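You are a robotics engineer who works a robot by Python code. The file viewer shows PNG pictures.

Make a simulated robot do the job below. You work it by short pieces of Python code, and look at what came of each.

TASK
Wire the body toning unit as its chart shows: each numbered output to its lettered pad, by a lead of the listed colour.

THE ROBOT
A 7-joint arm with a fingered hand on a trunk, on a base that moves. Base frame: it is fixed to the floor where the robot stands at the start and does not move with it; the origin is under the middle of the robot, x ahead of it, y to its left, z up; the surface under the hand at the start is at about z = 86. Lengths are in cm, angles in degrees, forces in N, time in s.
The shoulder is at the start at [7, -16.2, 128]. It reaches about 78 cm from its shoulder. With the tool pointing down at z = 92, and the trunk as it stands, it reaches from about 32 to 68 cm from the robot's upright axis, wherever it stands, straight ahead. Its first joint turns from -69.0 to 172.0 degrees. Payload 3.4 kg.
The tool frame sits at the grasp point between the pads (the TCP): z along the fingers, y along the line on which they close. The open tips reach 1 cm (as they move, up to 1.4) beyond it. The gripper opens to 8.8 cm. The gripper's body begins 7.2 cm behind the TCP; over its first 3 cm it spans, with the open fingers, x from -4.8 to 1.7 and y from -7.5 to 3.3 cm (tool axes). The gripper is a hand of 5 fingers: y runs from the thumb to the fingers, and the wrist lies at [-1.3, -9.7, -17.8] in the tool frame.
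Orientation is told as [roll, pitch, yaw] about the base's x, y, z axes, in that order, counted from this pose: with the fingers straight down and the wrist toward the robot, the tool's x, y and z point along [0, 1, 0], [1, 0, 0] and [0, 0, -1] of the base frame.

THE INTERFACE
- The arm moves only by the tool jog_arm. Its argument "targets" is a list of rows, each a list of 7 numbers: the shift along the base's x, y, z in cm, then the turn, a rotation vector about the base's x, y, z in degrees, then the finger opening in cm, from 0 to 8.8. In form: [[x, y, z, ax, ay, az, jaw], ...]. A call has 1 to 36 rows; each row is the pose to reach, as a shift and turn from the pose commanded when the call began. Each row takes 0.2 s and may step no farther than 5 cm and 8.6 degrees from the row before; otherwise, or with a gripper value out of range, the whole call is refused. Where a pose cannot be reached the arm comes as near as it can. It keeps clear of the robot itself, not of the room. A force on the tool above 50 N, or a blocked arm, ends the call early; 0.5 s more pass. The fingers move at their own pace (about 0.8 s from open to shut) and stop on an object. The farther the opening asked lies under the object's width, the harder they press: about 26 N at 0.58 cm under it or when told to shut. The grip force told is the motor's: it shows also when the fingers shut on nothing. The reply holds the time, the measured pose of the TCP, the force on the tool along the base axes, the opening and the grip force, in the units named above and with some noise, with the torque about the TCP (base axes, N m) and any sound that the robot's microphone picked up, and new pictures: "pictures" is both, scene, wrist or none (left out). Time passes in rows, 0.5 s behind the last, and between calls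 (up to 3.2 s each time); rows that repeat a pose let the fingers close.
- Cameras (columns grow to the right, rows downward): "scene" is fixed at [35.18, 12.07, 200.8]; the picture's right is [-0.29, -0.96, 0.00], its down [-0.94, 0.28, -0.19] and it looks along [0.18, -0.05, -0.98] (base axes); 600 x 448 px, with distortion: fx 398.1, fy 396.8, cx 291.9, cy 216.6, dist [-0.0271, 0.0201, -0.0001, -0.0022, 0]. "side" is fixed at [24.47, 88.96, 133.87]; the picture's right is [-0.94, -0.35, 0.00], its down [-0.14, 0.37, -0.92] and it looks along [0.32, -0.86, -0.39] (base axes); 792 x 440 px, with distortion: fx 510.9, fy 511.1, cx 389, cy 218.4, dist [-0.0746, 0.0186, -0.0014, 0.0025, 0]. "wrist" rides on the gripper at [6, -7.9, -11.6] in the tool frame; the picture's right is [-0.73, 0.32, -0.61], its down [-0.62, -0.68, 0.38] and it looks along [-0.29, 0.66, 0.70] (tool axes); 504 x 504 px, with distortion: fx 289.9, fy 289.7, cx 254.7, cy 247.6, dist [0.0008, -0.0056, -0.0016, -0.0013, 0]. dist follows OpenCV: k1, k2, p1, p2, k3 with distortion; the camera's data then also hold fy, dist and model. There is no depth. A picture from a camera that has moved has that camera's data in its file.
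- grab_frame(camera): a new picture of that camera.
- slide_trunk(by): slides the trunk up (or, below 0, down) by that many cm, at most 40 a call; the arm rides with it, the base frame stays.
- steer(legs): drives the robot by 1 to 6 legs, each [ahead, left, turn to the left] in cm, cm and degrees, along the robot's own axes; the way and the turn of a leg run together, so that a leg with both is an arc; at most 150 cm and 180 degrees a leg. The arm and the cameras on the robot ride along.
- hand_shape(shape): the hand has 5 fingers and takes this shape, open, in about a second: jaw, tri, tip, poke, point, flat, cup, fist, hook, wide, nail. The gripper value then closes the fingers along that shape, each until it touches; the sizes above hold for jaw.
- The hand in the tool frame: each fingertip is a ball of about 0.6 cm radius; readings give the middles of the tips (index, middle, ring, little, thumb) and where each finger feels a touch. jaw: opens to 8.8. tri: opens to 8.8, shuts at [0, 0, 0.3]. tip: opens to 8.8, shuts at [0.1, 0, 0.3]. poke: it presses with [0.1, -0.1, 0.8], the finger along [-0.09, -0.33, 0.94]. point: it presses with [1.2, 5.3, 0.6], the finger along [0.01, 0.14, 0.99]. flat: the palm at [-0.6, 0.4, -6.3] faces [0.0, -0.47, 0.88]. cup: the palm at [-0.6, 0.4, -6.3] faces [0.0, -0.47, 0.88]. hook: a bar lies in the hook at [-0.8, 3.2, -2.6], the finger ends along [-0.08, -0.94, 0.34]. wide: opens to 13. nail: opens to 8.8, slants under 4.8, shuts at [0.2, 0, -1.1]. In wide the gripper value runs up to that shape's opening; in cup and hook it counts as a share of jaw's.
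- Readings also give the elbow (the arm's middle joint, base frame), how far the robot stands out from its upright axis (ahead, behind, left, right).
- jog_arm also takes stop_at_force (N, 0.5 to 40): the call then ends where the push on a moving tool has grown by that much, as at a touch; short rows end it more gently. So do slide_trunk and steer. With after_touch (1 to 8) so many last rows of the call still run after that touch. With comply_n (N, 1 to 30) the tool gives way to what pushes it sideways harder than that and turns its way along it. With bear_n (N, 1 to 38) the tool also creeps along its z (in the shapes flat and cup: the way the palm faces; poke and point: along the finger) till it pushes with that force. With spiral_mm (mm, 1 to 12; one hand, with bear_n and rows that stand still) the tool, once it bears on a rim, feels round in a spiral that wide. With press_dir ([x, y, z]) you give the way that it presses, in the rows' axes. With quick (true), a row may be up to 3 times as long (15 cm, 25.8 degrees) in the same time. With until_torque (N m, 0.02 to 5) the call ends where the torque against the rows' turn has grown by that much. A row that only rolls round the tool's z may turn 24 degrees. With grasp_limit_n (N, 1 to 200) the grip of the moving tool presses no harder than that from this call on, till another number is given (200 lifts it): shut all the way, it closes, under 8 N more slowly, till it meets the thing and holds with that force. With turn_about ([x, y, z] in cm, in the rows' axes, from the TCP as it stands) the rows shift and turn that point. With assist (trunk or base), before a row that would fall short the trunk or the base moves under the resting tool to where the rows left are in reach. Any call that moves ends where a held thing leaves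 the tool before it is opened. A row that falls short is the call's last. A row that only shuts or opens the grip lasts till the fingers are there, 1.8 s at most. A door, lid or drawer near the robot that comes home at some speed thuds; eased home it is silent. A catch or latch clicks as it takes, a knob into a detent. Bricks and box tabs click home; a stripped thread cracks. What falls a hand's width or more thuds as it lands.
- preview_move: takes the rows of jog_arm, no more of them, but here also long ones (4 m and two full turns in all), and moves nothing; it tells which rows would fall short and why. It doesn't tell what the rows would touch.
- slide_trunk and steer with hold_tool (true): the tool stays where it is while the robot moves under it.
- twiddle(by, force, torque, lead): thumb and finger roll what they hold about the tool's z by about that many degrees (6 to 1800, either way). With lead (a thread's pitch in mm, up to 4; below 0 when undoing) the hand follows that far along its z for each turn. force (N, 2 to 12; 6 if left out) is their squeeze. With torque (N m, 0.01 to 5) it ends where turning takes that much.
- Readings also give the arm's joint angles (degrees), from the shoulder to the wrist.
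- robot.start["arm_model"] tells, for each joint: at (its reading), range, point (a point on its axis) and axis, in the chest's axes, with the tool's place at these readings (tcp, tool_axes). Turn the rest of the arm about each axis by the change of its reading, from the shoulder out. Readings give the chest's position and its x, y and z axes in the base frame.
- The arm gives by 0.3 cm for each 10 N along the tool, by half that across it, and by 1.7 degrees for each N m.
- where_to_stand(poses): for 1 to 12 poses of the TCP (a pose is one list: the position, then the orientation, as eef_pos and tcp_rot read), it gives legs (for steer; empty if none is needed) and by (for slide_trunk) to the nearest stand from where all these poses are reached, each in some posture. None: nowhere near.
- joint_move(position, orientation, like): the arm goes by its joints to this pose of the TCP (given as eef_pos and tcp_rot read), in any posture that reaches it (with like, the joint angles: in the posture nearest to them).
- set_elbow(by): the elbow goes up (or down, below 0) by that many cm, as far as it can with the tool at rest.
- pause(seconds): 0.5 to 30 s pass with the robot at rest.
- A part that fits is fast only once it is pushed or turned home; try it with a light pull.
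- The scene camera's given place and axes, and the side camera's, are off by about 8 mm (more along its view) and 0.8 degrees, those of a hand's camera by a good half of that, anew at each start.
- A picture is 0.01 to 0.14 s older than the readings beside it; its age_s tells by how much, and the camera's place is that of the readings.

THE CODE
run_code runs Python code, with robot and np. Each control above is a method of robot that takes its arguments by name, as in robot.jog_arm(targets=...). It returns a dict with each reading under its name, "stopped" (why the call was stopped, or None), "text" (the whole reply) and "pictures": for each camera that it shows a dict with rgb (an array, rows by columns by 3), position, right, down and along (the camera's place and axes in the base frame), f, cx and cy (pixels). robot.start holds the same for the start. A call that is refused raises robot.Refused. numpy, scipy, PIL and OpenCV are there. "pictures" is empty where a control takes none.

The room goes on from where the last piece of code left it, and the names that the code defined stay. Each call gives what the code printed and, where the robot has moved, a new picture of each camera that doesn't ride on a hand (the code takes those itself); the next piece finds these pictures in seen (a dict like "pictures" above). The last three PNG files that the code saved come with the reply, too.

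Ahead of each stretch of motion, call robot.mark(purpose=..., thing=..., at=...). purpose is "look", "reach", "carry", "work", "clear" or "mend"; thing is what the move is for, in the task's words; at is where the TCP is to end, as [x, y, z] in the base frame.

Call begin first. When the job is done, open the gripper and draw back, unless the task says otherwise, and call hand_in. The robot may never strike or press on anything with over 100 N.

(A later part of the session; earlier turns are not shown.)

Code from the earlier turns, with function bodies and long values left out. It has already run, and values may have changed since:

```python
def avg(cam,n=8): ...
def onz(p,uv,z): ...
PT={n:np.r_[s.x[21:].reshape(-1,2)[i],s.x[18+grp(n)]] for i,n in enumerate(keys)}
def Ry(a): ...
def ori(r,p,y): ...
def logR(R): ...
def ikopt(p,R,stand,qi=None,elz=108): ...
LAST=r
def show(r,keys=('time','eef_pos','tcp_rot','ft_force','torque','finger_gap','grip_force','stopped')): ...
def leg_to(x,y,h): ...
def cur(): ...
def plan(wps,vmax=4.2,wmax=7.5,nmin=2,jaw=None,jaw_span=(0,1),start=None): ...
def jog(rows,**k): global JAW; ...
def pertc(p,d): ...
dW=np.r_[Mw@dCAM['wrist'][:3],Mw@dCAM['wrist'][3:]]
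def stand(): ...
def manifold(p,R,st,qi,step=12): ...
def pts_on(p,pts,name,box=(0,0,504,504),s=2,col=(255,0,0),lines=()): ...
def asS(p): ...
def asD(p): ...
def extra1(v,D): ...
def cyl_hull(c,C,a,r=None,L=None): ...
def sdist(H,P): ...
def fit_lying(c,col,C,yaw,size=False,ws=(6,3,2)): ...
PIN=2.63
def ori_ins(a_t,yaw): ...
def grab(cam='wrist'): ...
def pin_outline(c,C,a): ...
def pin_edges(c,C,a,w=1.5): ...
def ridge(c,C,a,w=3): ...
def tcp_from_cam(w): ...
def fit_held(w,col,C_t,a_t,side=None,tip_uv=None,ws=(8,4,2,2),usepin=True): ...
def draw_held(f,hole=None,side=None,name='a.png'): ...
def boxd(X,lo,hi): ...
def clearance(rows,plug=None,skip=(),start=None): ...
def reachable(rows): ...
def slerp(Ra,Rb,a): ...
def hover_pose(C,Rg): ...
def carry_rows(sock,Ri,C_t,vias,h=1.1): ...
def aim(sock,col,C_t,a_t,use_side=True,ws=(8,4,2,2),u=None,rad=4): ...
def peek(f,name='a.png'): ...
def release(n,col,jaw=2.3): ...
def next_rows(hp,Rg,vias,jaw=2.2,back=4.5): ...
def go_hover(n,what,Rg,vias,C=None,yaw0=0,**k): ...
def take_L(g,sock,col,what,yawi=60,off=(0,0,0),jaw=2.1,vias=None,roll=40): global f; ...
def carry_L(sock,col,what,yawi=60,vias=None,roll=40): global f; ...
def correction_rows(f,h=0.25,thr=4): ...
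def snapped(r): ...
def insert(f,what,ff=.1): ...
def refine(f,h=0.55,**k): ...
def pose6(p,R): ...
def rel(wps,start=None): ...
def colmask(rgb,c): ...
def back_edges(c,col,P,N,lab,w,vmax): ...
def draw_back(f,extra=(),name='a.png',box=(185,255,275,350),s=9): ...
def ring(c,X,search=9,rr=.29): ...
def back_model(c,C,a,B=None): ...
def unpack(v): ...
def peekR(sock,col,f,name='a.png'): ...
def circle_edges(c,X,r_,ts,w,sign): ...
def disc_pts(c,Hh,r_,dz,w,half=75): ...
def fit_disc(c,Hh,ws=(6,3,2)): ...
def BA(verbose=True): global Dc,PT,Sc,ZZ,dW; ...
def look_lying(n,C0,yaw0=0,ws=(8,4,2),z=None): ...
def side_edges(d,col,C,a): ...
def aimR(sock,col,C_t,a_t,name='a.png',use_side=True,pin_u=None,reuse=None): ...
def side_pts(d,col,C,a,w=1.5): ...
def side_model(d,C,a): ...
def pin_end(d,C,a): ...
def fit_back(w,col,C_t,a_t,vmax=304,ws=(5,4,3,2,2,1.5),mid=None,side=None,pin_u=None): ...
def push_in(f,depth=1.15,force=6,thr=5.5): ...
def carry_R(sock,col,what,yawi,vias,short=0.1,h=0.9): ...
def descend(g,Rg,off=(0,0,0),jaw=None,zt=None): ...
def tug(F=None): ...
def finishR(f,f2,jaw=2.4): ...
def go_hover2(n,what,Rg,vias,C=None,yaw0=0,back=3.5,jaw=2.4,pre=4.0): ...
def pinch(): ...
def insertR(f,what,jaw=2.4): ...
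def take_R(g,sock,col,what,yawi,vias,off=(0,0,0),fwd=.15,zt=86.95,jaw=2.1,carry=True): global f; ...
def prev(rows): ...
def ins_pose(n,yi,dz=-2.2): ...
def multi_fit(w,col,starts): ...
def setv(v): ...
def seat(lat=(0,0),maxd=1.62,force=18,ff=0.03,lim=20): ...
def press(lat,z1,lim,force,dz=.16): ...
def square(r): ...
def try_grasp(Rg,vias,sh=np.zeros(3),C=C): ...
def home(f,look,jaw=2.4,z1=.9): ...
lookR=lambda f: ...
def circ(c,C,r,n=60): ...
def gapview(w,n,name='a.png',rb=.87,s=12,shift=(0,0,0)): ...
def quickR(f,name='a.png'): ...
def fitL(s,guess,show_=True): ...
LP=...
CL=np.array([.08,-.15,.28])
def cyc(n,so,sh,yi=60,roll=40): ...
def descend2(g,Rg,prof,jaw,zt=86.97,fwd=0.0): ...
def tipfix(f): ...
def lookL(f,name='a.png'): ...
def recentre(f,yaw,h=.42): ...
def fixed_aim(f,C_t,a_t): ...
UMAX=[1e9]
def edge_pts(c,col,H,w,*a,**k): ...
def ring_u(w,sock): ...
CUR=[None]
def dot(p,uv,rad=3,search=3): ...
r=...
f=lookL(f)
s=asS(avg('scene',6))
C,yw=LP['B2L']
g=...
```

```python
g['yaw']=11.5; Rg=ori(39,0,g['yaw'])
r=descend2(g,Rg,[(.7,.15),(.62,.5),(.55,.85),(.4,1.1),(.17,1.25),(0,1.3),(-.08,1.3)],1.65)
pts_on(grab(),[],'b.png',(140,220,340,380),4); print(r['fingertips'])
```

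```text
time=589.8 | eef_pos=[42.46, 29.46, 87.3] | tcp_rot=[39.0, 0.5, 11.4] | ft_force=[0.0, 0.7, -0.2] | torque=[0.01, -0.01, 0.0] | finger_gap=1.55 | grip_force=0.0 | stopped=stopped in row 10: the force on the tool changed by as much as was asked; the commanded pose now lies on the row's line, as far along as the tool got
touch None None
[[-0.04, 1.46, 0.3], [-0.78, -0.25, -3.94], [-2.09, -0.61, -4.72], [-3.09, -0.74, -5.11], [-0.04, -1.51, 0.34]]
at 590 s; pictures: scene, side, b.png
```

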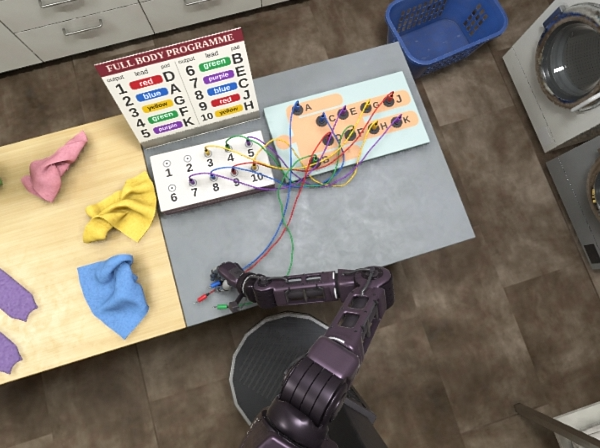

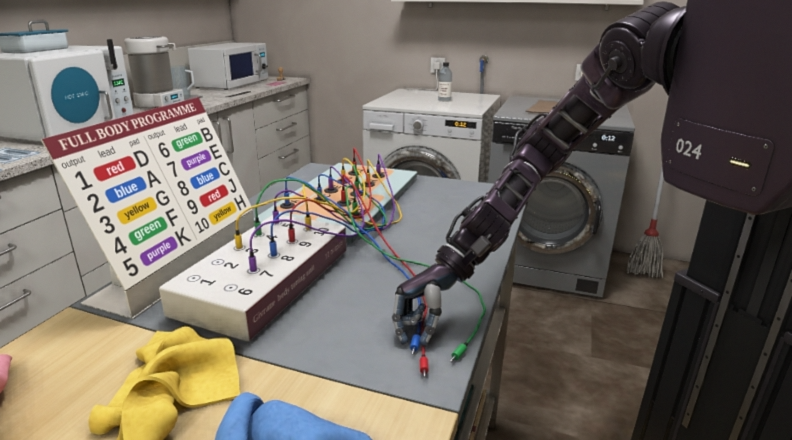

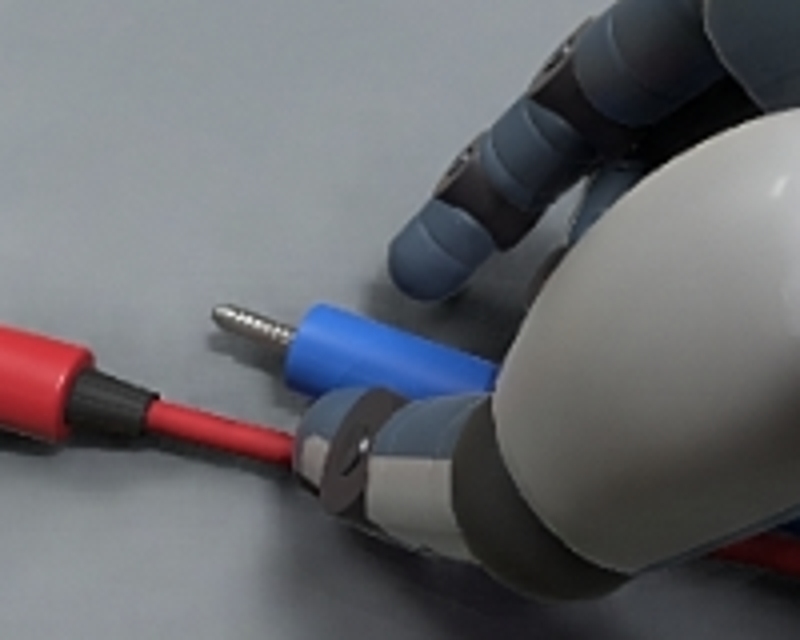

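```python
w=grab(); c=pertc(w,dW); pc,Rc=tcp_from_cam(w); yv=Rc[:,1]; hv=np.r_[Rc[:2,2],0]; hv/=np.linalg.norm(hv)
uv=np.array([(155,415),(220,432),(288,448),(735,550),(795,555)])/4+[140,220]-.375
for z in (86.25,86.5):
    X=onz(c,uv,z)-pc; print(z,np.c_[X@yv,X@hv].round(2).tolist())
f1=fit_lying(c,'B',np.r_[pc[:2]-yv[:2]*.3+hv[:2]*.2,86.63],10,ws=(8,4,2)); print(f1[0],f1[1],f1[5],(f1[0]-pc)@yv,(f1[0]-pc)@hv,pc)
pts_on(w,[],'a.png',(100,220,420,400),3,lines=[f1[3]]);
```

```text
86.25 [[-1.56, 3.02], [-1.5, 2.11], [-1.42, 1.19], [-0.86, -4.49], [-0.68, -5.2]]
86.5 [[-1.67, 2.91], [-1.61, 2.02], [-1.53, 1.11], [-0.98, -4.47], [-0.8, -5.16]]
[42.07 29.75 86.63] 8.637522600301201 77 -0.19413807606969674 0.23444102155499918 [42.31 29.56 87.41]
at 590 s; pictures: a.png
```

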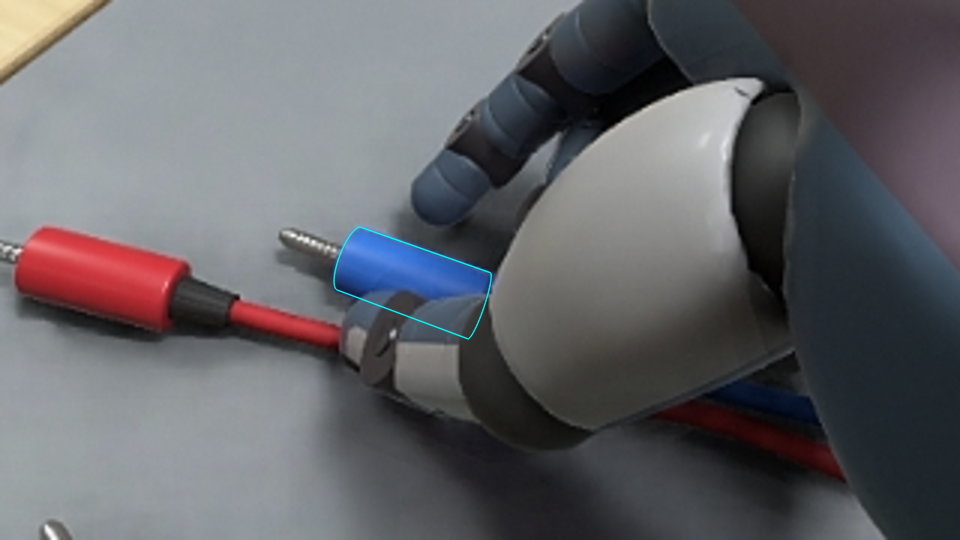

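```python
robot.mark(purpose='mend',thing='red cord under the thumb beside the blue lead plug',at=[42.2,29.5,87.0])
r=jog([[0,0,-.05,0,0,0,2.2],[0,0,-.08,0,0,0,3.0],[0,0,-.1,0,0,0,3.7],[0,0,-.1,0,0,0,3.7],[0,0,.3,0,0,0,3.7],[0,0,.55,0,0,0,3.7],[0,0,.55,0,0,0,2.6],[0,0,.5,0,0,0,1.8],[0,0,.45,0,0,0,1.8]]); show(r)
w=grab(); c=pertc(w,dW); pc,Rc=tcp_from_cam(w)
f1=fit_lying(c,'B',f1[0],f1[1],ws=(6,4,2)); print(f1[0],f1[1],f1[5],(f1[0]-pc)@yv,(f1[0]-pc)@hv,pc)
pts_on(w,[],'a.png',(100,220,420,400),3,lines=[f1[3]]);
```

```text
time=593.5 | eef_pos=[42.37, 29.53, 87.58] | tcp_rot=[39.0, 0.3, 11.3] | ft_force=[0.3, -0.7, -0.7] | torque=[-0.01, 0.0, -0.02] | finger_gap=1.54 | grip_force=0.1 | stopped=None
[42.08 29.67 86.63] 8.382423457032704 68 -0.2470849124343828 0.15282471470190057 [42.35 29.57 87.52]
at 594 s; pictures: scene, side, a.png
```

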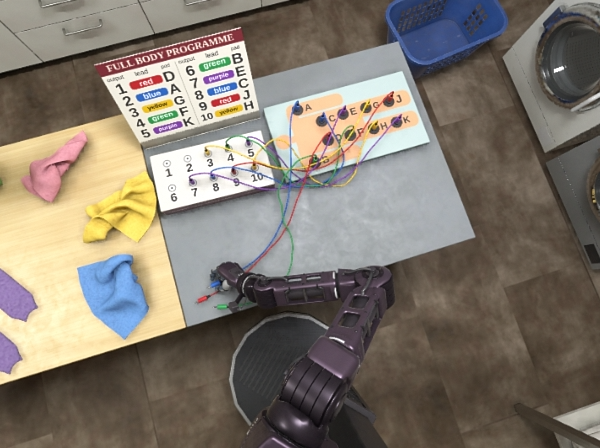

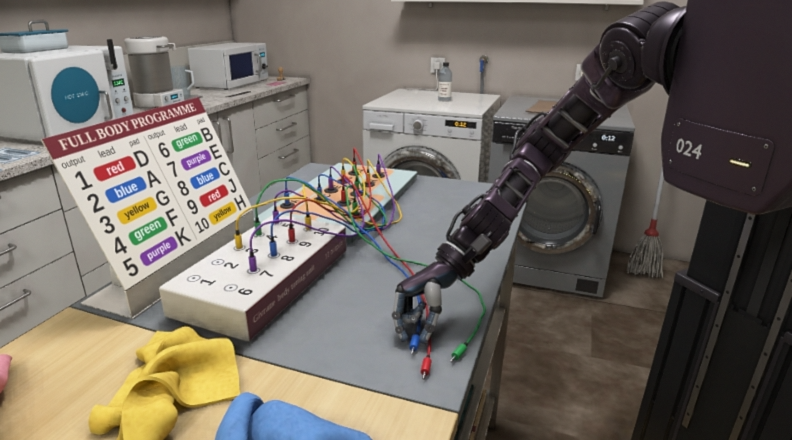

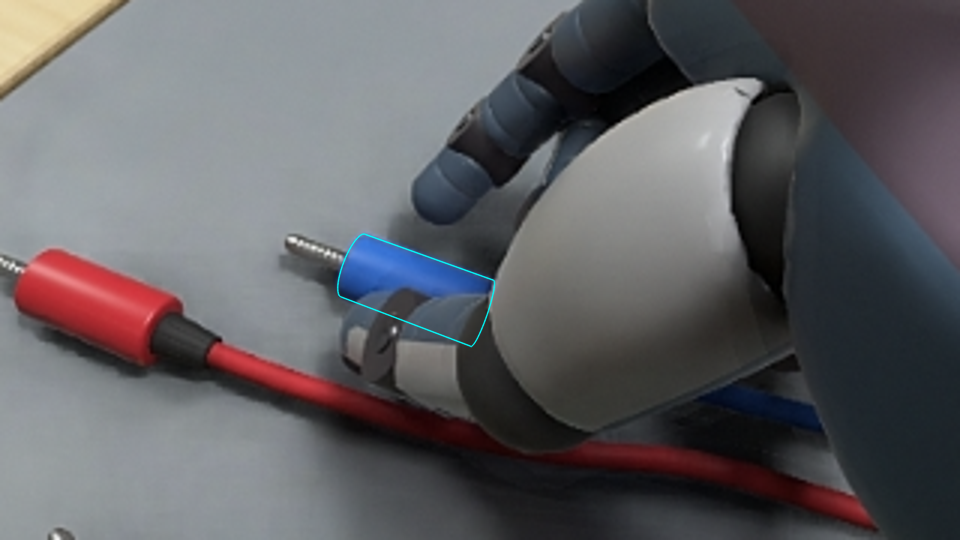

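```python
robot.mark(purpose='reach',thing='blue lead plug for output 2',at=[42.3,29.5,87.0])
d=-yv*.05-hv*.03
r=jog([np.r_[d[:2]*a,-z,0,0,-2*a,1.8] for a,z in ((.6,.22),(1,.42),(1,.55),(1,.64))],stop_at_force=2.5); show(r); print(r.get('touch'))
if abs(r['eef_pos'][2]-86.97)<.2: print(pinch())
pts_on(grab(),[],'a.png',(140,220,340,380),4)
a_t=np.array([np.cos(np.radians(36)),0,np.sin(np.radians(36))]); p,R=cur()
for yi in (30,36,42,48,54):
    Ri=ori_ins(a_t,yi); pi=PT['2']+[0,0,1.3]-Ri@CL
    rows=[np.r_[pi-p,np.degrees(logR(Ri@R.T)),0]]; print(yi,clearance(rows))
```

```text
time=594.7 | eef_pos=[42.42, 29.55, 87.1] | tcp_rot=[39.2, 0.4, 9.5] | ft_force=[-1.2, -0.5, 0.1] | torque=[0.02, 0.03, -0.02] | finger_gap=1.59 | grip_force=0.0 | stopped=None
None
time=596.2 | eef_pos=[42.45, 29.62, 87.33] | tcp_rot=[39.3, 0.3, 9.4] | ft_force=[0.6, 0.5, 1.4] | torque=[0.03, -0.03, -0.01] | finger_gap=0.97 | grip_force=6.5 | stopped=None
touch [[-0.09, 0.73, 0.35], None, None, None, [0.01, -0.45, 0.34]] [0.07 1.03 0.3 ] [-0.02 -1.    0.2 ]
True
30 {'unit': (0.8, 0, 1), 'plug7': (1.3, 0, 6)}
36 {'unit': (0.8, 0, 1), 'plug7': (0.9, 0, 6)}
42 {'unit': (0.8, 0, 1), 'plug7': (0.7, 0, 6)}
48 {'unit': (0.8, 0, 1), 'plug7': (0.6, 0, 6)}
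54 {'unit': (0.8, 0, 1), 'plug7': (0.3, 0, 7)}
at 596 s; pictures: scene, side, a.png
```

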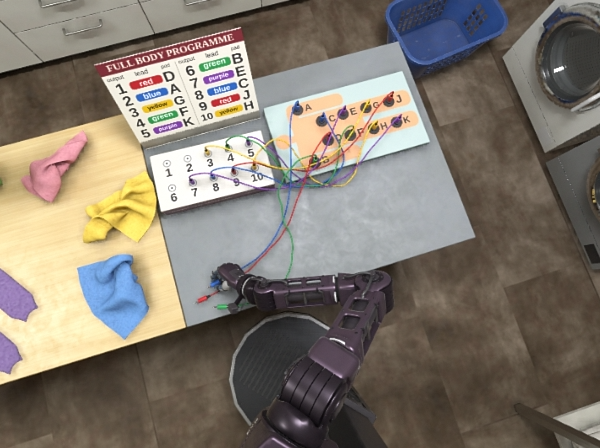

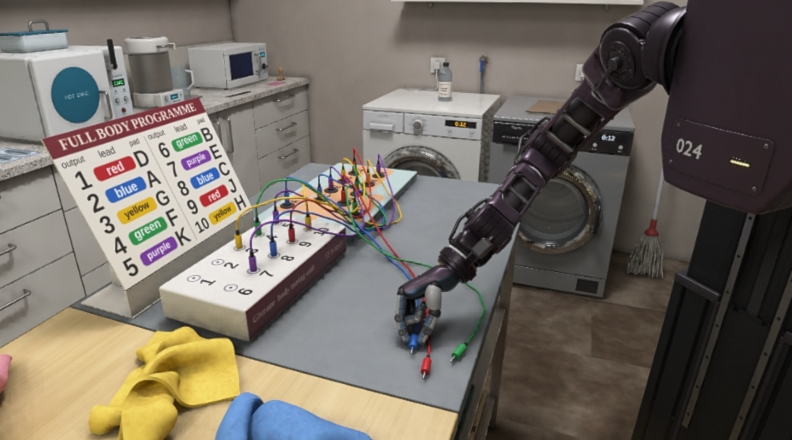

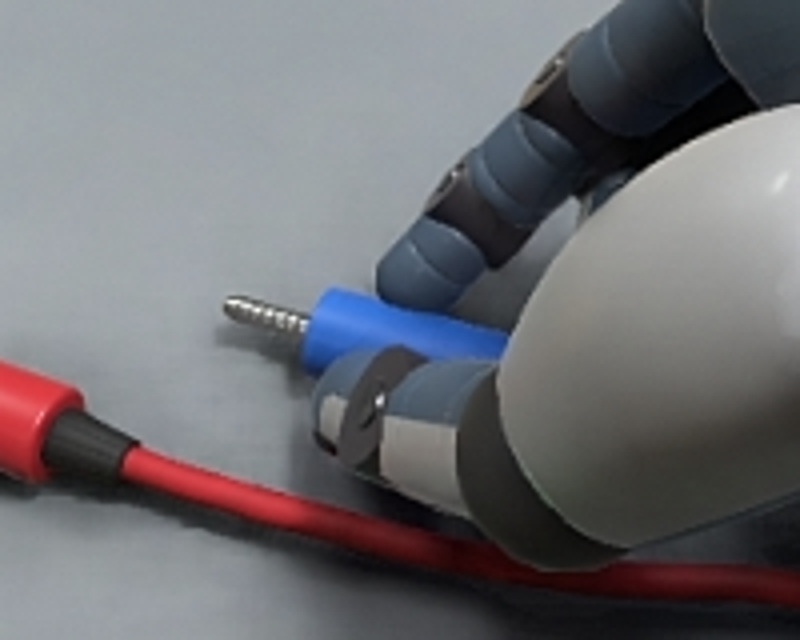

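```python
w=grab(); c=pertc(w,dW); pc,Rc=tcp_from_cam(w)
f1=fit_lying(c,'B',np.r_[f1[0][:2]+yv[:2]*.2,86.63],9,ws=(6,4,2)); Ct=Rc.T@(f1[0]-pc); print(f1[0],f1[1],f1[5],pc,'C_t',Ct,'below tips by',(pc+Rc@np.array([.03,0,.25]))[2]-86.63)
```

```text
[42.5  29.82 86.63] 11.195487246786904 67 [42.43 29.7  87.27] C_t [-0.32  0.1   0.57] below tips by 0.46860356380121004
at 596 s; pictures: none, as the robot has not moved
```

```python
robot.mark(purpose='mend',thing='shallow grip on the blue lead plug',at=[42.4,29.6,86.95])
r=jog([[0,0,0,0,0,0,1.7],[0,0,-.1,0,0,0,1.7]]); 
r=jog([[0,0,-z,0,0,0,1.7] for z in (.1,.2,.3,.38)],stop_at_force=2); show(r); print(r.get('touch'))
okp=pinch(); print(okp)
w=grab(); c=pertc(w,dW); pc,Rc=tcp_from_cam(w)
f1=fit_lying(c,'B',f1[0],10,ws=(6,4,2)); Ct=Rc.T@(f1[0]-pc); print(f1[0],f1[1],f1[5],pc,'C_t',Ct,'below tips by',(pc+Rc@np.array([.03,0,.25]))[2]-86.63)
pts_on(w,[],'a.png',(140,220,340,380),4);
```

```text
time=598.9 | eef_pos=[42.41, 29.53, 86.97] | tcp_rot=[39.2, 0.4, 9.4] | ft_force=[-1.1, 0.1, 0.7] | torque=[-0.03, -0.02, 0.0] | finger_gap=1.79 | grip_force=0.1 | stopped=stopped in row 3: the force on the tool changed by as much as was asked; the commanded pose now lies on the row's line, as far along as the tool got
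[[-0.38, 1.52, 0.82], None, None, None, [-0.39, -1.63, 0.98]]
time=599.8 | eef_pos=[42.39, 29.54, 86.95] | tcp_rot=[39.2, 0.4, 9.4] | ft_force=[0.0, -0.7, 1.0] | torque=[-0.01, 0.03, -0.02] | finger_gap=0.97 | grip_force=6.0 | stopped=None
touch [[0.25, 0.51, 0.32], None, None, None, [0.1, -0.79, 0.32]] [0.45 0.8  0.31] [ 0.04 -1.05  0.28]
False
[42.59 29.9  86.63] 15.63587503813748 90 [42.41 29.71 86.95] C_t [-0.08  0.21  0.35] below tips by 0.14672007141572863
at 600 s; pictures: scene, side, a.png
```

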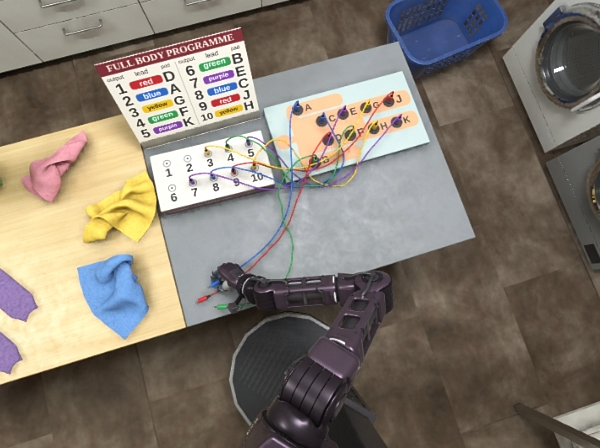

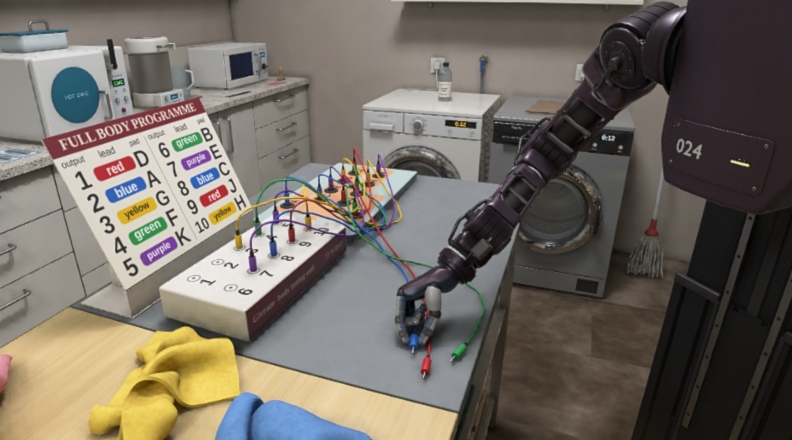

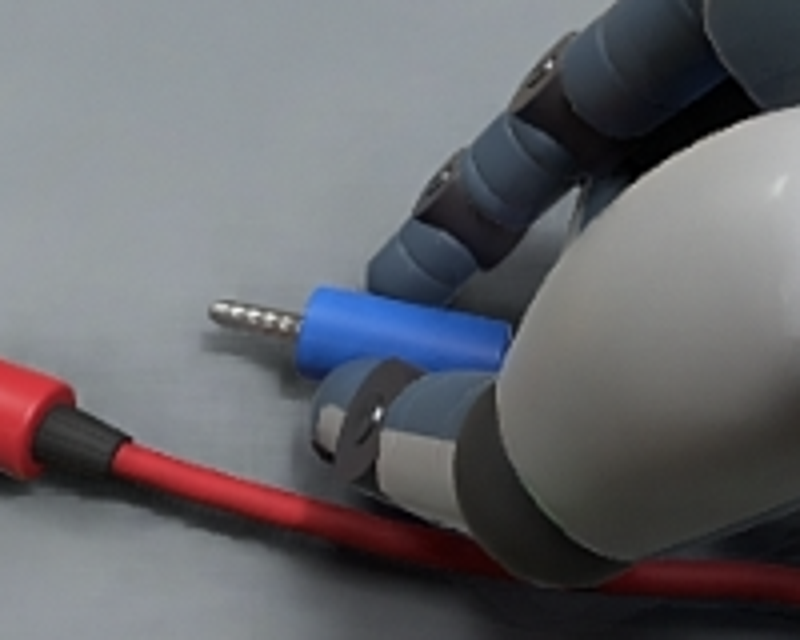

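```python
import inspect
names=[k for k,v in list(globals().items()) if callable(v) and getattr(v,'__module__',None) in (None,'__main__',globals().get('__name__')) and hasattr(v,'__code__')]
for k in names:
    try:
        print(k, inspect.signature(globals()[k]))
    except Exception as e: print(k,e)
print(LAST.get('text') if isinstance(LAST,dict) else LAST)
from PIL import Image
w=robot.grab_frame(camera='wrist')['pictures']['wrist']
Image.fromarray(w['rgb']).resize((1008,1008),Image.LANCZOS).save('w.png')
s=robot.grab_frame(camera='scene')['pictures']['scene']
Image.fromarray(s['rgb']).resize((1200,896),Image.LANCZOS).save('s.png')
d=robot.grab_frame(camera='side')['pictures']['side']
Image.fromarray(d['rgb']).resize((1584,880),Image.LANCZOS).save('d.png')
```

```text
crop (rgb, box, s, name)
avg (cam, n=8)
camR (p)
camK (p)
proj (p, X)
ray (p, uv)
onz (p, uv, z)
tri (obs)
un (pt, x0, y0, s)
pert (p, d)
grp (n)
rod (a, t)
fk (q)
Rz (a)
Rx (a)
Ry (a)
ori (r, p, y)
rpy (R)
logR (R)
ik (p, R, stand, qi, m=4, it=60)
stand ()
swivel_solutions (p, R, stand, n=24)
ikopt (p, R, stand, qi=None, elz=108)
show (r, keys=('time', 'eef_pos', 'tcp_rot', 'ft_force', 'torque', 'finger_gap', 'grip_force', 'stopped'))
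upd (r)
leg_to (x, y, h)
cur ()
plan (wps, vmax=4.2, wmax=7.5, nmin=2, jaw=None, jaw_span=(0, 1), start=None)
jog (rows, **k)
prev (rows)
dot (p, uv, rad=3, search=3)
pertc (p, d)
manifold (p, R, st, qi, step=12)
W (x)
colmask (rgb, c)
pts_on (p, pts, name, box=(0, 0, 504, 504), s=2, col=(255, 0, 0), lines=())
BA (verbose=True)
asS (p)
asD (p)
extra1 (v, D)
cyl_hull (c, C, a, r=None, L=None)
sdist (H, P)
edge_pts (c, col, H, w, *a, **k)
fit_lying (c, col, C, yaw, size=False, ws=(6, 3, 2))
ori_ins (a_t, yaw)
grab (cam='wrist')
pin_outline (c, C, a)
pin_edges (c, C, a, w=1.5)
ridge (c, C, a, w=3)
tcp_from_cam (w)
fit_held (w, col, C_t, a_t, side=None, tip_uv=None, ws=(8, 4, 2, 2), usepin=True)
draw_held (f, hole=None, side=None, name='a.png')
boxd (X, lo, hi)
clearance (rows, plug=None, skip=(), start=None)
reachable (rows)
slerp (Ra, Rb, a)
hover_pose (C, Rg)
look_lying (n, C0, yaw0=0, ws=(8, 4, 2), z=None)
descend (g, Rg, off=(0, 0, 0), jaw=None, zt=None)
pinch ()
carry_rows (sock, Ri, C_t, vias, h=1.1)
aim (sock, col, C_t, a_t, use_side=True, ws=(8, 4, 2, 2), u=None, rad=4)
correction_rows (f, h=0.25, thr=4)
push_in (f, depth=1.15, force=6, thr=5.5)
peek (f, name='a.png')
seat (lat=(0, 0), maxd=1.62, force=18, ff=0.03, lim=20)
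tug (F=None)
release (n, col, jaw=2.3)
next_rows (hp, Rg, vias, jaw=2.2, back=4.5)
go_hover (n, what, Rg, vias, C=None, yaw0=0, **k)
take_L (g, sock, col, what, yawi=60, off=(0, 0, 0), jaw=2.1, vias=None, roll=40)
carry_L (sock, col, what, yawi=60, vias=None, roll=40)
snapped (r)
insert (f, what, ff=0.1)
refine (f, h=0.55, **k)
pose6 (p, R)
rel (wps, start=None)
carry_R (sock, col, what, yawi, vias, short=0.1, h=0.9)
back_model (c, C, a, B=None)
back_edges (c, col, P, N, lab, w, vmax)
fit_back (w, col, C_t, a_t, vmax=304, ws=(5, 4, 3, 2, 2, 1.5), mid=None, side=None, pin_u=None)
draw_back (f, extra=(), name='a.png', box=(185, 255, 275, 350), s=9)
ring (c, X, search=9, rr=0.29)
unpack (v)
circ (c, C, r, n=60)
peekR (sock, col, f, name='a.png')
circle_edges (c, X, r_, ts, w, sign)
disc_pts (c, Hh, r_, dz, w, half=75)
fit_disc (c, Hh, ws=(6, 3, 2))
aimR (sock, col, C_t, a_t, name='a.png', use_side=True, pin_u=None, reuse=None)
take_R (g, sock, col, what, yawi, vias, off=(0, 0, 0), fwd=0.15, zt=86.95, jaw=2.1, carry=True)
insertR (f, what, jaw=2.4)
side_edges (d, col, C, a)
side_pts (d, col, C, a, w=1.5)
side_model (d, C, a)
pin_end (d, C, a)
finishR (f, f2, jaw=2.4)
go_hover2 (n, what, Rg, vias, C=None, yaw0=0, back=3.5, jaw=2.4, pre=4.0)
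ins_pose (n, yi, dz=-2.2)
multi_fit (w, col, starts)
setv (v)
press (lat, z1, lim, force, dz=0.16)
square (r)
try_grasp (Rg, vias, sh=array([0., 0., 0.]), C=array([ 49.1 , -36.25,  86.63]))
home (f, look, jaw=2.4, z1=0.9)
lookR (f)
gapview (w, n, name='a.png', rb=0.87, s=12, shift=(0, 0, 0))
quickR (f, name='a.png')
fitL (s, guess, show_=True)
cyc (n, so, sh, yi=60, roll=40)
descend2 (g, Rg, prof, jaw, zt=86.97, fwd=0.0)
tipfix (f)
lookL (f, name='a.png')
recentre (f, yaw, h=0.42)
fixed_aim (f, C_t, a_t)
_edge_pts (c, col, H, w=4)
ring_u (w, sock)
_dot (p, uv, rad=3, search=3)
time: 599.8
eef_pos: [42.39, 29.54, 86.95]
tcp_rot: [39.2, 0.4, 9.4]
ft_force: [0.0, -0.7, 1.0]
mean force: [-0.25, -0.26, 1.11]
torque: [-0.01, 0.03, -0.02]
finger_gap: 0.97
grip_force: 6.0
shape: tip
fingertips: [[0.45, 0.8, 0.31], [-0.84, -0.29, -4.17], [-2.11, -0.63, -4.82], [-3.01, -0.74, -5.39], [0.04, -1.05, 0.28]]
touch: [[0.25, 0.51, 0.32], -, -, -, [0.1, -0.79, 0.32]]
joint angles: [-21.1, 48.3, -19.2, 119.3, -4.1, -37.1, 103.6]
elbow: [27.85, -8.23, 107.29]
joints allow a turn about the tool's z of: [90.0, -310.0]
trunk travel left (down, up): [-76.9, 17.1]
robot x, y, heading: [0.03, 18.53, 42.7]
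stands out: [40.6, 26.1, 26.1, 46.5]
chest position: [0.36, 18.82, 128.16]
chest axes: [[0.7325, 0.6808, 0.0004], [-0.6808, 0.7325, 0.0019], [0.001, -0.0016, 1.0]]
at 600 s; pictures: w.png, s.png, d.png
```

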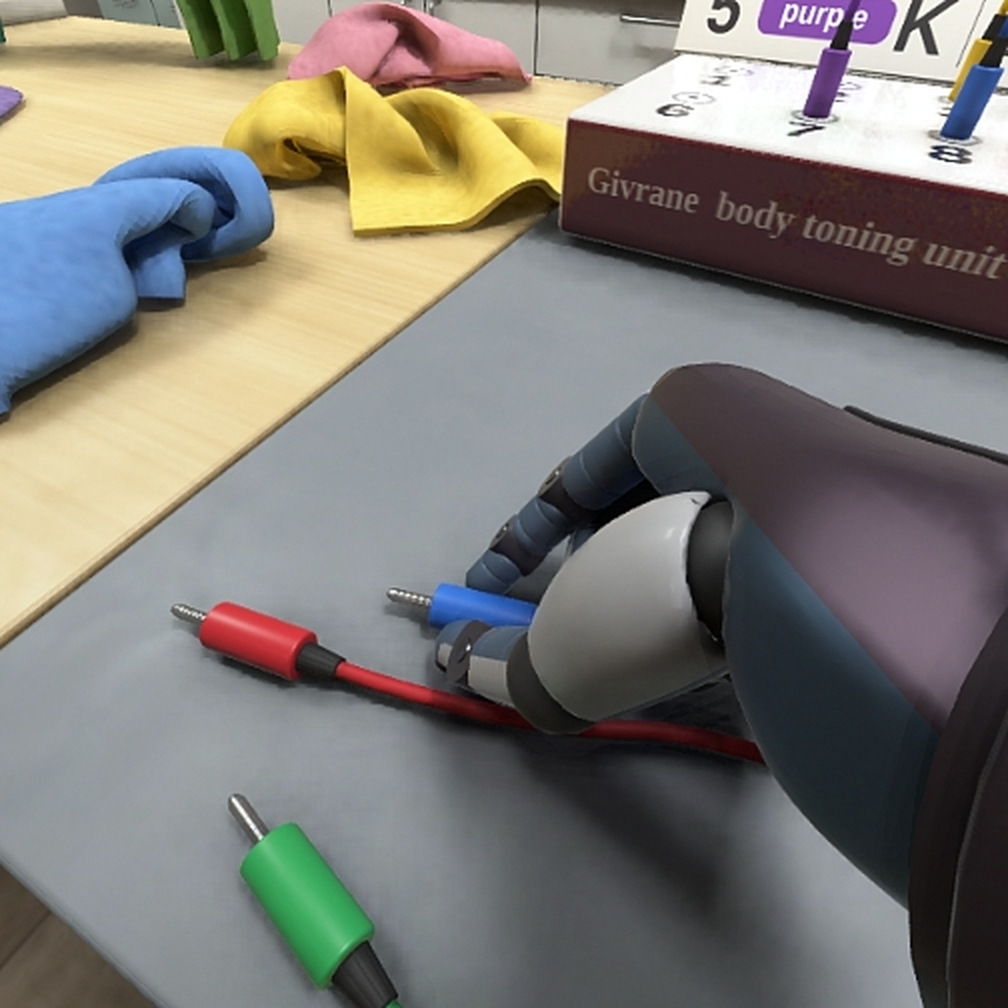

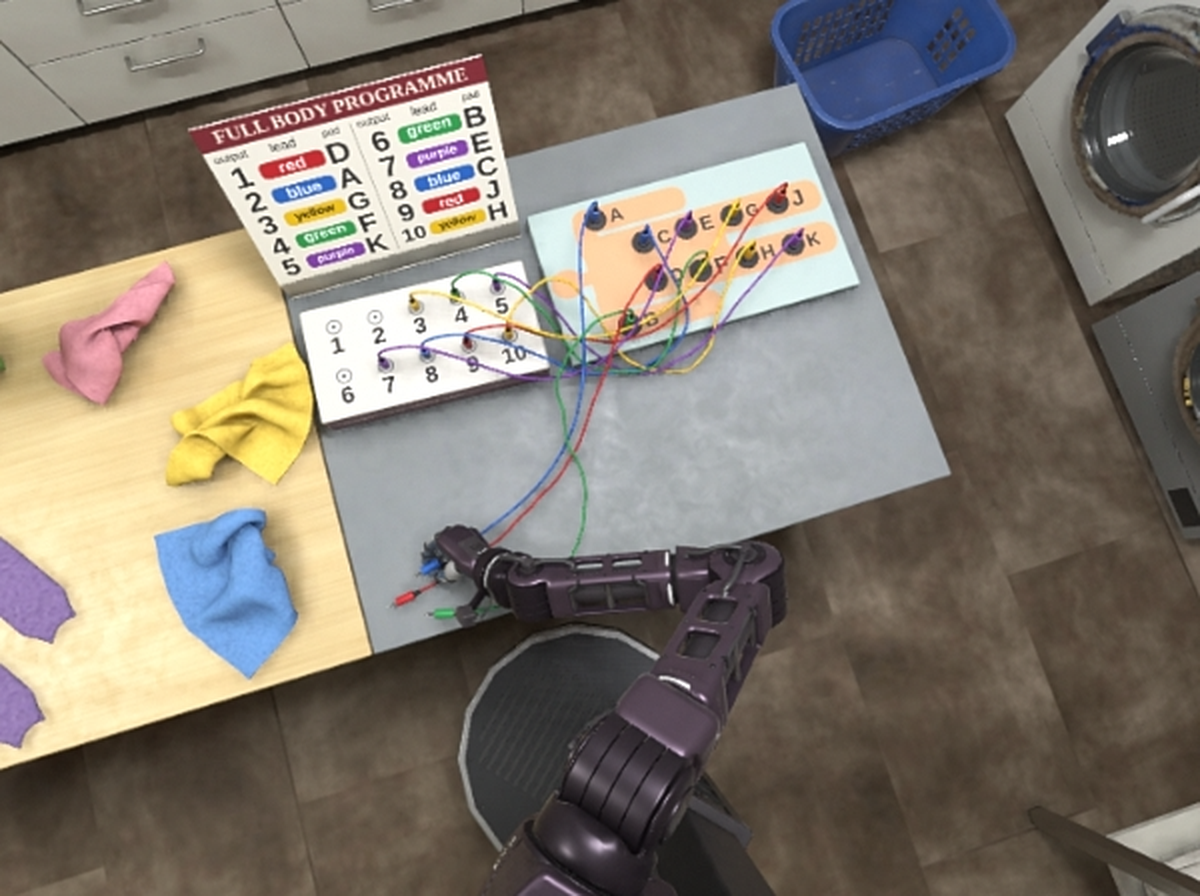

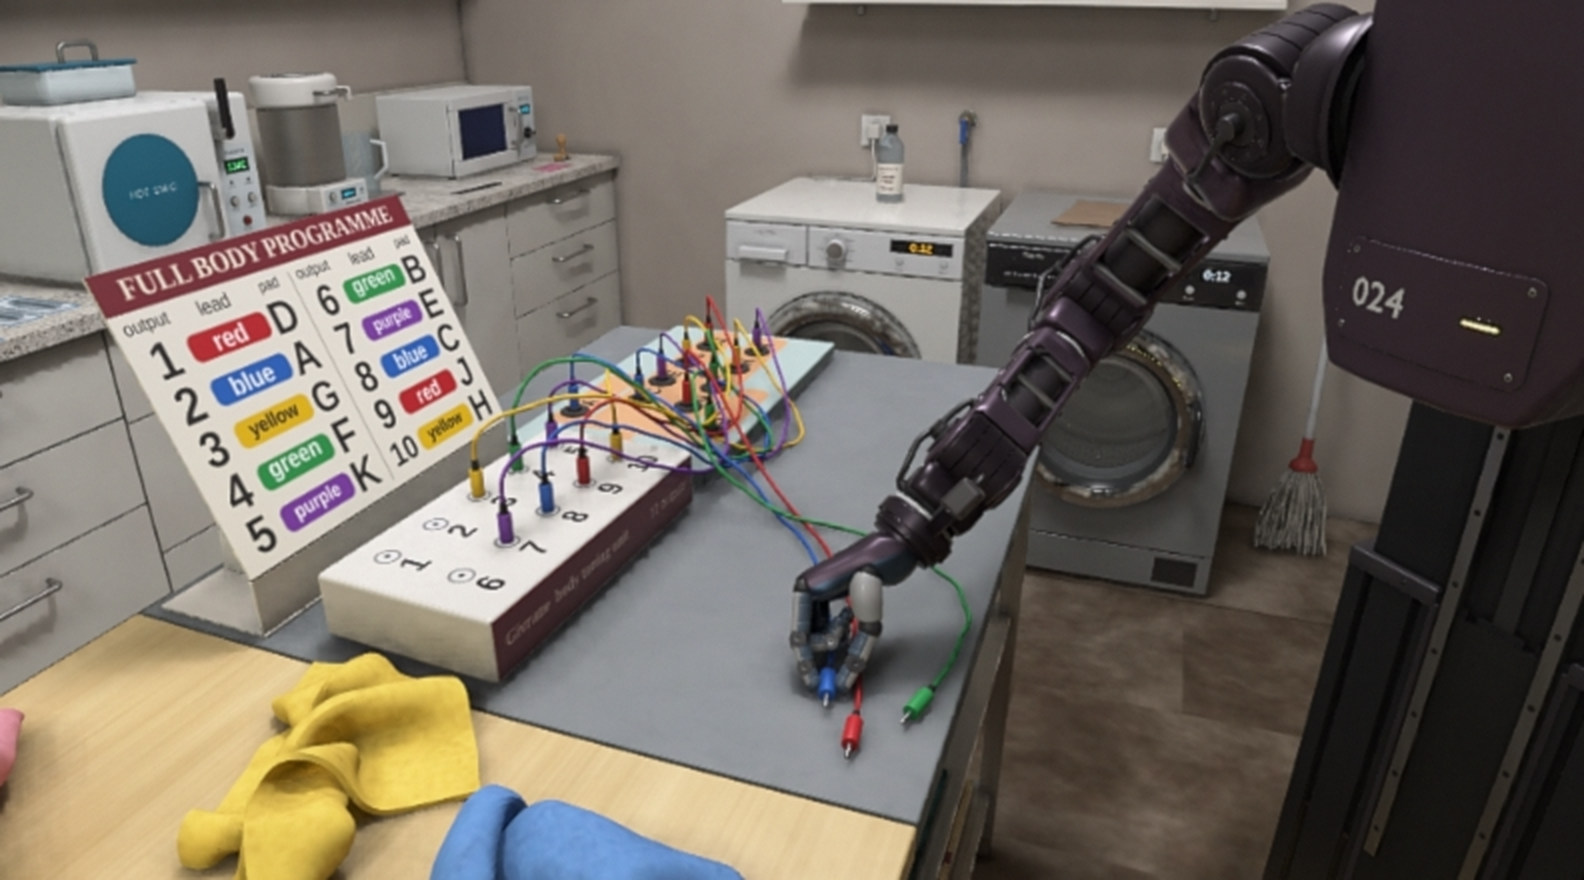

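```python
what='blue lead from pad A, free plug, to output 2'
CUR[0]='2'
robot.mark(purpose='carry',thing=what,at=(PT['2']+[0,0,1.4]).round(1).tolist())
r=jog([[0.02,0,.15,0,0,0,0],[.05,-.05,.4,0,0,0,0],[.1,-.1,.8,0,0,0,0]],grasp_limit_n=6); show(r); print(r['fingertips'][0],r['fingertips'][4],r['touch'],square(r))
w=grab(); a_t=np.array([np.cos(np.radians(38)),0,np.sin(np.radians(38))])
ff=fit_held(w,'B',np.array([.08,-.15,.28]),a_t); print(ff['C_t'],ff['a_t'],ff['n'])
pts_on(ff['c'],ff['E'][::3],'a.png',(170,250,300,350),7,lines=[cyl_hull(ff['c'],ff['C'],ff['a'])])
```

```text
time=601.1 | eef_pos=[42.58, 29.42, 87.78] | tcp_rot=[39.2, 0.4, 9.3] | ft_force=[0.5, 0.3, -0.6] | torque=[0.01, 0.0, 0.0] | finger_gap=0.92 | grip_force=3.2 | stopped=None
[0.11, 1.03, 0.37] [0.06, -1.21, 0.14] [[0.11, 0.72, 0.29], None, None, None, [0.05, -0.74, 0.26]] True
[-0.14 -0.07  0.38] [ 0.77 -0.02  0.64] 73
at 601 s; pictures: scene, side, a.png
```

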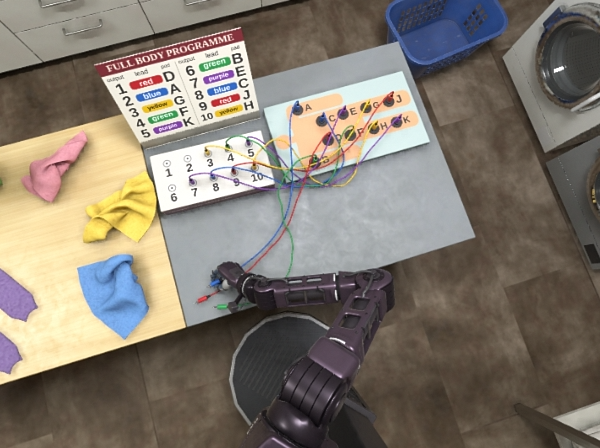

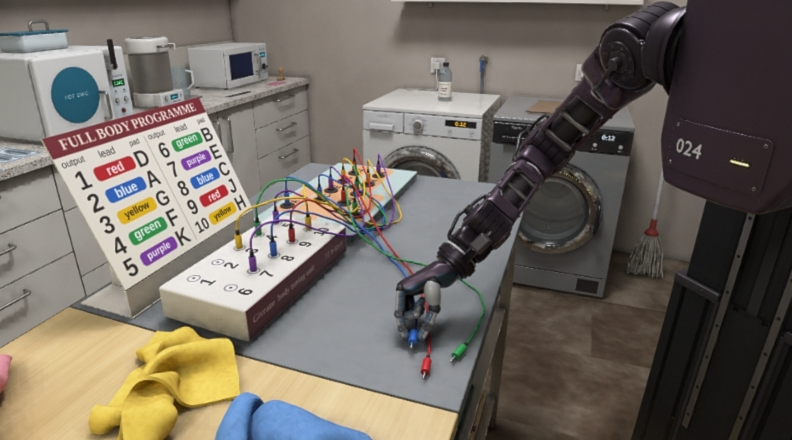

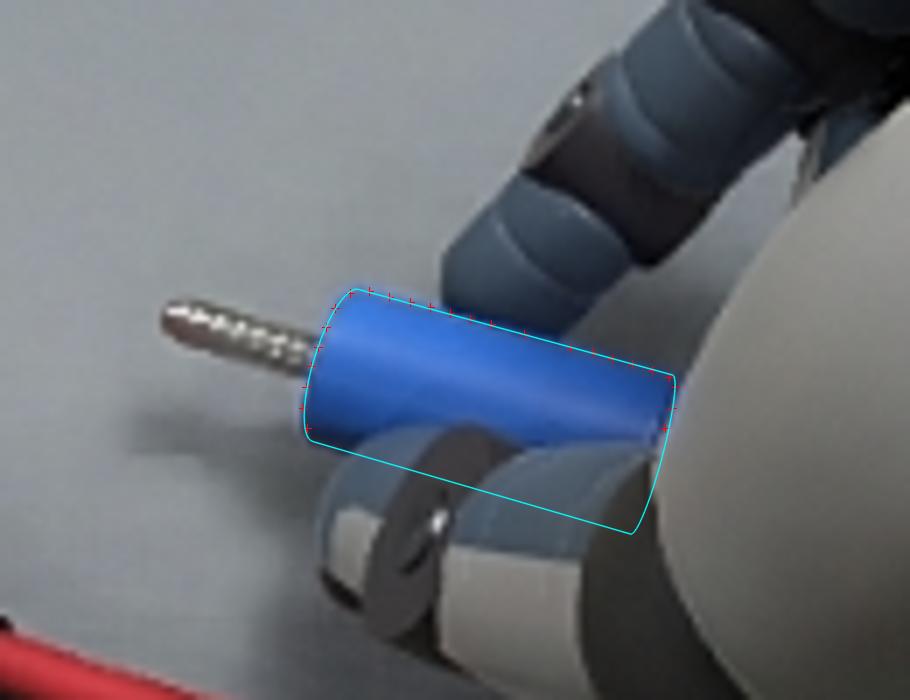

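```python
C_t=ff['C_t']; a_t=ff['a_t']; Ri=ori_ins(a_t,42); p0,R0=cur()
rows=carry_rows('2',Ri,C_t,[(p0+[.5,-.3,1.8],0),(p0+[5,-2,7],.15),([63,31,101.5],.6)])
cl=clearance(rows[3:],(C_t,a_t)); print(len(rows),cl)
if reachable(rows) and all(v[0]>.3 for v in cl.values()):
    r=jog(rows,grasp_limit_n=14); show(r); print(r['joint angles'],r.get('heard'),r['fingertips'][0],r['fingertips'][4]); f=tipfix(aim('2','B',C_t,a_t))
else: print('NOT MOVED')
```

```text
21 {'unit': (1.2, 17, 21), 'plug7': (2.3, 17, 6)}
would fall short: row 21 (row 21: the arm is stretched; short by 0.9 cm and 2.0 degrees; the last pose is in reach with the trunk moved by -10.0 cm; with assist the robot looks for a place from which the rows are in reach)
NOT MOVED
at 601 s; pictures: scene, side
```

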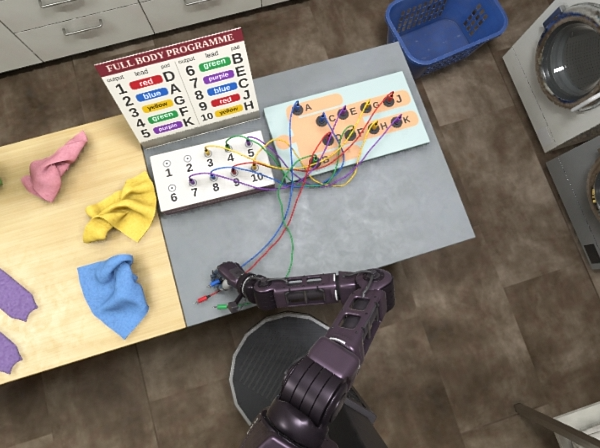

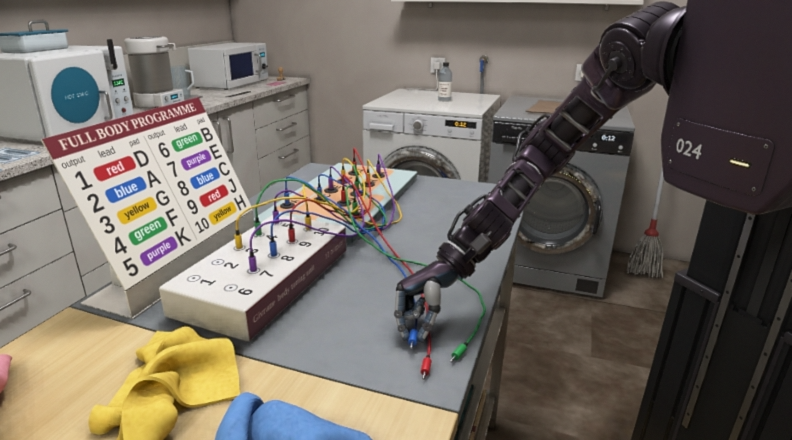

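```python
for yi in (30,36,42,48):
    Ri=ori_ins(a_t,yi)
    for up in (0,3,5,8):
        pi=PT['2']+[0,0,1.1+PIN+up]-Ri@C_t
        rows=plan([(p0+[5,-2,7],slerp(R0,Ri,.15)),(np.array([63,31,101.5+up/2]),slerp(R0,Ri,.6)),(pi,Ri),(pi-[0,0,3.2],Ri)],vmax=4.8,wmax=8.4)
        t=robot.preview_move(targets=rows.round(3).tolist())['text']
        print(yi,up,t[:230].replace('\n',' | '))
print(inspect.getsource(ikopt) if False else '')
```

```text
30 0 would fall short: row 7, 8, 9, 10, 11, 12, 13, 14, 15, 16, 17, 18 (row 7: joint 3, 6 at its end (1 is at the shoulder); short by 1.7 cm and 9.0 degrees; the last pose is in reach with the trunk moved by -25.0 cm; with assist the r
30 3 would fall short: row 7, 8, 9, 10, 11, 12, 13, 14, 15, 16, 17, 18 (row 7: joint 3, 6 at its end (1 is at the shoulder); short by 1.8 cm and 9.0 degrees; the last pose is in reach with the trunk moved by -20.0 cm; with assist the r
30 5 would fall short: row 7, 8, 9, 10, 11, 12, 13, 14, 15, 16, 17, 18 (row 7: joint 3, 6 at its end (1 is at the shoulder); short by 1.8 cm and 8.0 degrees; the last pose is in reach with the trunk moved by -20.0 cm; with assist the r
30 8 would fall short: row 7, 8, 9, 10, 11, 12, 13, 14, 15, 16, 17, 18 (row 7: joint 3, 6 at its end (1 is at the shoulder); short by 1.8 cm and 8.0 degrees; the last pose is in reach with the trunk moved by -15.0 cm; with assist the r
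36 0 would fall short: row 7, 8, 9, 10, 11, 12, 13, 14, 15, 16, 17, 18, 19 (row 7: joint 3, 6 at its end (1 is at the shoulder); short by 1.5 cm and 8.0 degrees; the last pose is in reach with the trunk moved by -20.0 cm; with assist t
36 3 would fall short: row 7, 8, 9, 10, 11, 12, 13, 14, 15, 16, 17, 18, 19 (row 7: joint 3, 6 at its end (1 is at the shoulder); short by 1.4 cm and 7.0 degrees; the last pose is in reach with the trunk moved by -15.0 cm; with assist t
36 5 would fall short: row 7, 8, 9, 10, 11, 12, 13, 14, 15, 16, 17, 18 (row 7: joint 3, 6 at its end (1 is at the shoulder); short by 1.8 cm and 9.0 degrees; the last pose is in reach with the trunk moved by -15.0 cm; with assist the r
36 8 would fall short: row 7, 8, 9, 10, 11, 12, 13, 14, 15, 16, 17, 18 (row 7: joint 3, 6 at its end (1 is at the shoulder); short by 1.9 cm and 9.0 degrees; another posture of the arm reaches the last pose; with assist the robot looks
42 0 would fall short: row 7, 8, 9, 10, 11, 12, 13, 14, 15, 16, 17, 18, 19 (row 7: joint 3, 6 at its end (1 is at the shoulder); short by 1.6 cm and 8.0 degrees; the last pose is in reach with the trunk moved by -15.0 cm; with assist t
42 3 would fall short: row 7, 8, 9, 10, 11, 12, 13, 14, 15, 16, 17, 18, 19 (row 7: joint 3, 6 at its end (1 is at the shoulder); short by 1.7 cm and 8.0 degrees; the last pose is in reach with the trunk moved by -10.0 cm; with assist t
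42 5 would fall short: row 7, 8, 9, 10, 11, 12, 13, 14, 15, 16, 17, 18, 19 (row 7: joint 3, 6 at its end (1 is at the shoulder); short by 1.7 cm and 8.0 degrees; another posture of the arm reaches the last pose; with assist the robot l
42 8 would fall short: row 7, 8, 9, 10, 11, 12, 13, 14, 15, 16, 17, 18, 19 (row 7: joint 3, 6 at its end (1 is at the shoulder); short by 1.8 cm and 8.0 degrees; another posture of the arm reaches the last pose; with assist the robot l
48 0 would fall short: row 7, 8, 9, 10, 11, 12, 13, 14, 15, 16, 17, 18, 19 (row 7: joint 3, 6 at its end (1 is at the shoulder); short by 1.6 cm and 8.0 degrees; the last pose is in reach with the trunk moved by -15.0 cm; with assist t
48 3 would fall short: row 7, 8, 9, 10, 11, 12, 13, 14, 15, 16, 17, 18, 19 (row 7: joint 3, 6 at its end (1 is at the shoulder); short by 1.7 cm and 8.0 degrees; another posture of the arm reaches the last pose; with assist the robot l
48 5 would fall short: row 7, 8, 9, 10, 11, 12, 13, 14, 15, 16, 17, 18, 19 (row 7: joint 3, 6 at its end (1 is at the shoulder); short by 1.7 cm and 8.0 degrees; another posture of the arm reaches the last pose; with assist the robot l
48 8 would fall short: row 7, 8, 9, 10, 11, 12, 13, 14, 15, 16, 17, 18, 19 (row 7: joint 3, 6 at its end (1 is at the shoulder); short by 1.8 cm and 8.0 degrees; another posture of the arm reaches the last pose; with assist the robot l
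at 601 s; pictures: scene, side
```

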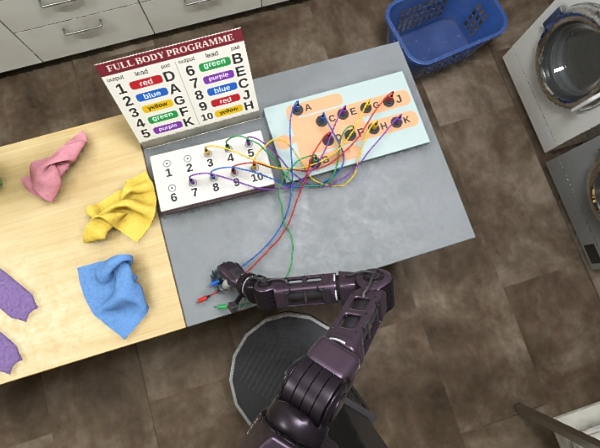

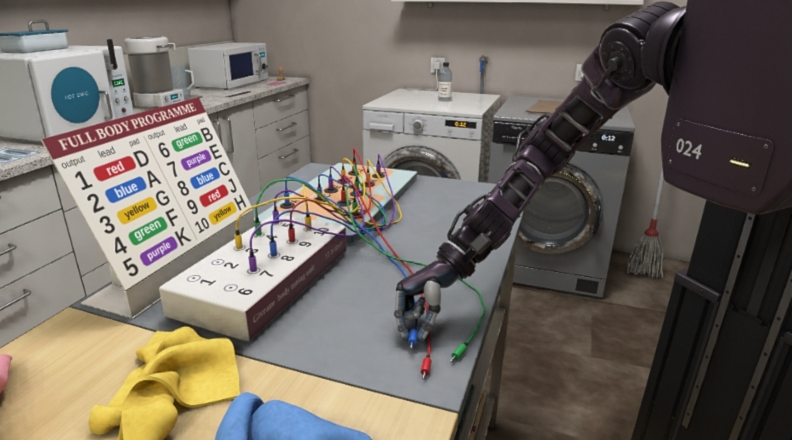

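```python
print(robot.start['arm_model'])
print(stand())
```

```text
{'at': [-57.05, 81.8, 83.91, 119.37, 85.5, -80.92, 21.42], 'range': [[-66.0, 170.0], [-23.0, 147.0], [-147.0, 147.0], [2.0, 144.0], [-164.0, 164.0], [-81.0, 81.0], [-172.0, 172.0]], 'point': [[7.01, -9.2, 0.02], [7.01, -15.85, 0.04], [5.9, -25.03, -0.66], [5.83, -46.84, -1.01], [13.7, -46.46, 2.99], [28.41, -40.02, 10.55], [31.72, -40.03, 6.15]], 'axis': [[0.0, -1.0, 0.0025], [-0.5438, 0.0021, 0.8392], [-0.1198, -0.99, -0.0752], [-0.4525, -0.013, 0.8916], [0.8288, 0.3629, 0.4259], [0.2925, -0.9299, 0.223], [0.6018, -0.0022, -0.7987]], 'slides': [False, False, False, False, False, False, False], 'tcp': [38.09, -38.81, -7.24], 'tool_axes': [[-0.0009, 1.0, -0.0034], [1.0, 0.0009, -0.0001], [-0.0001, -0.0034, -1.0]]}
(0.38, 18.81, 42.7, 128.16)
at 601 s; pictures: none, as the robot has not moved
```

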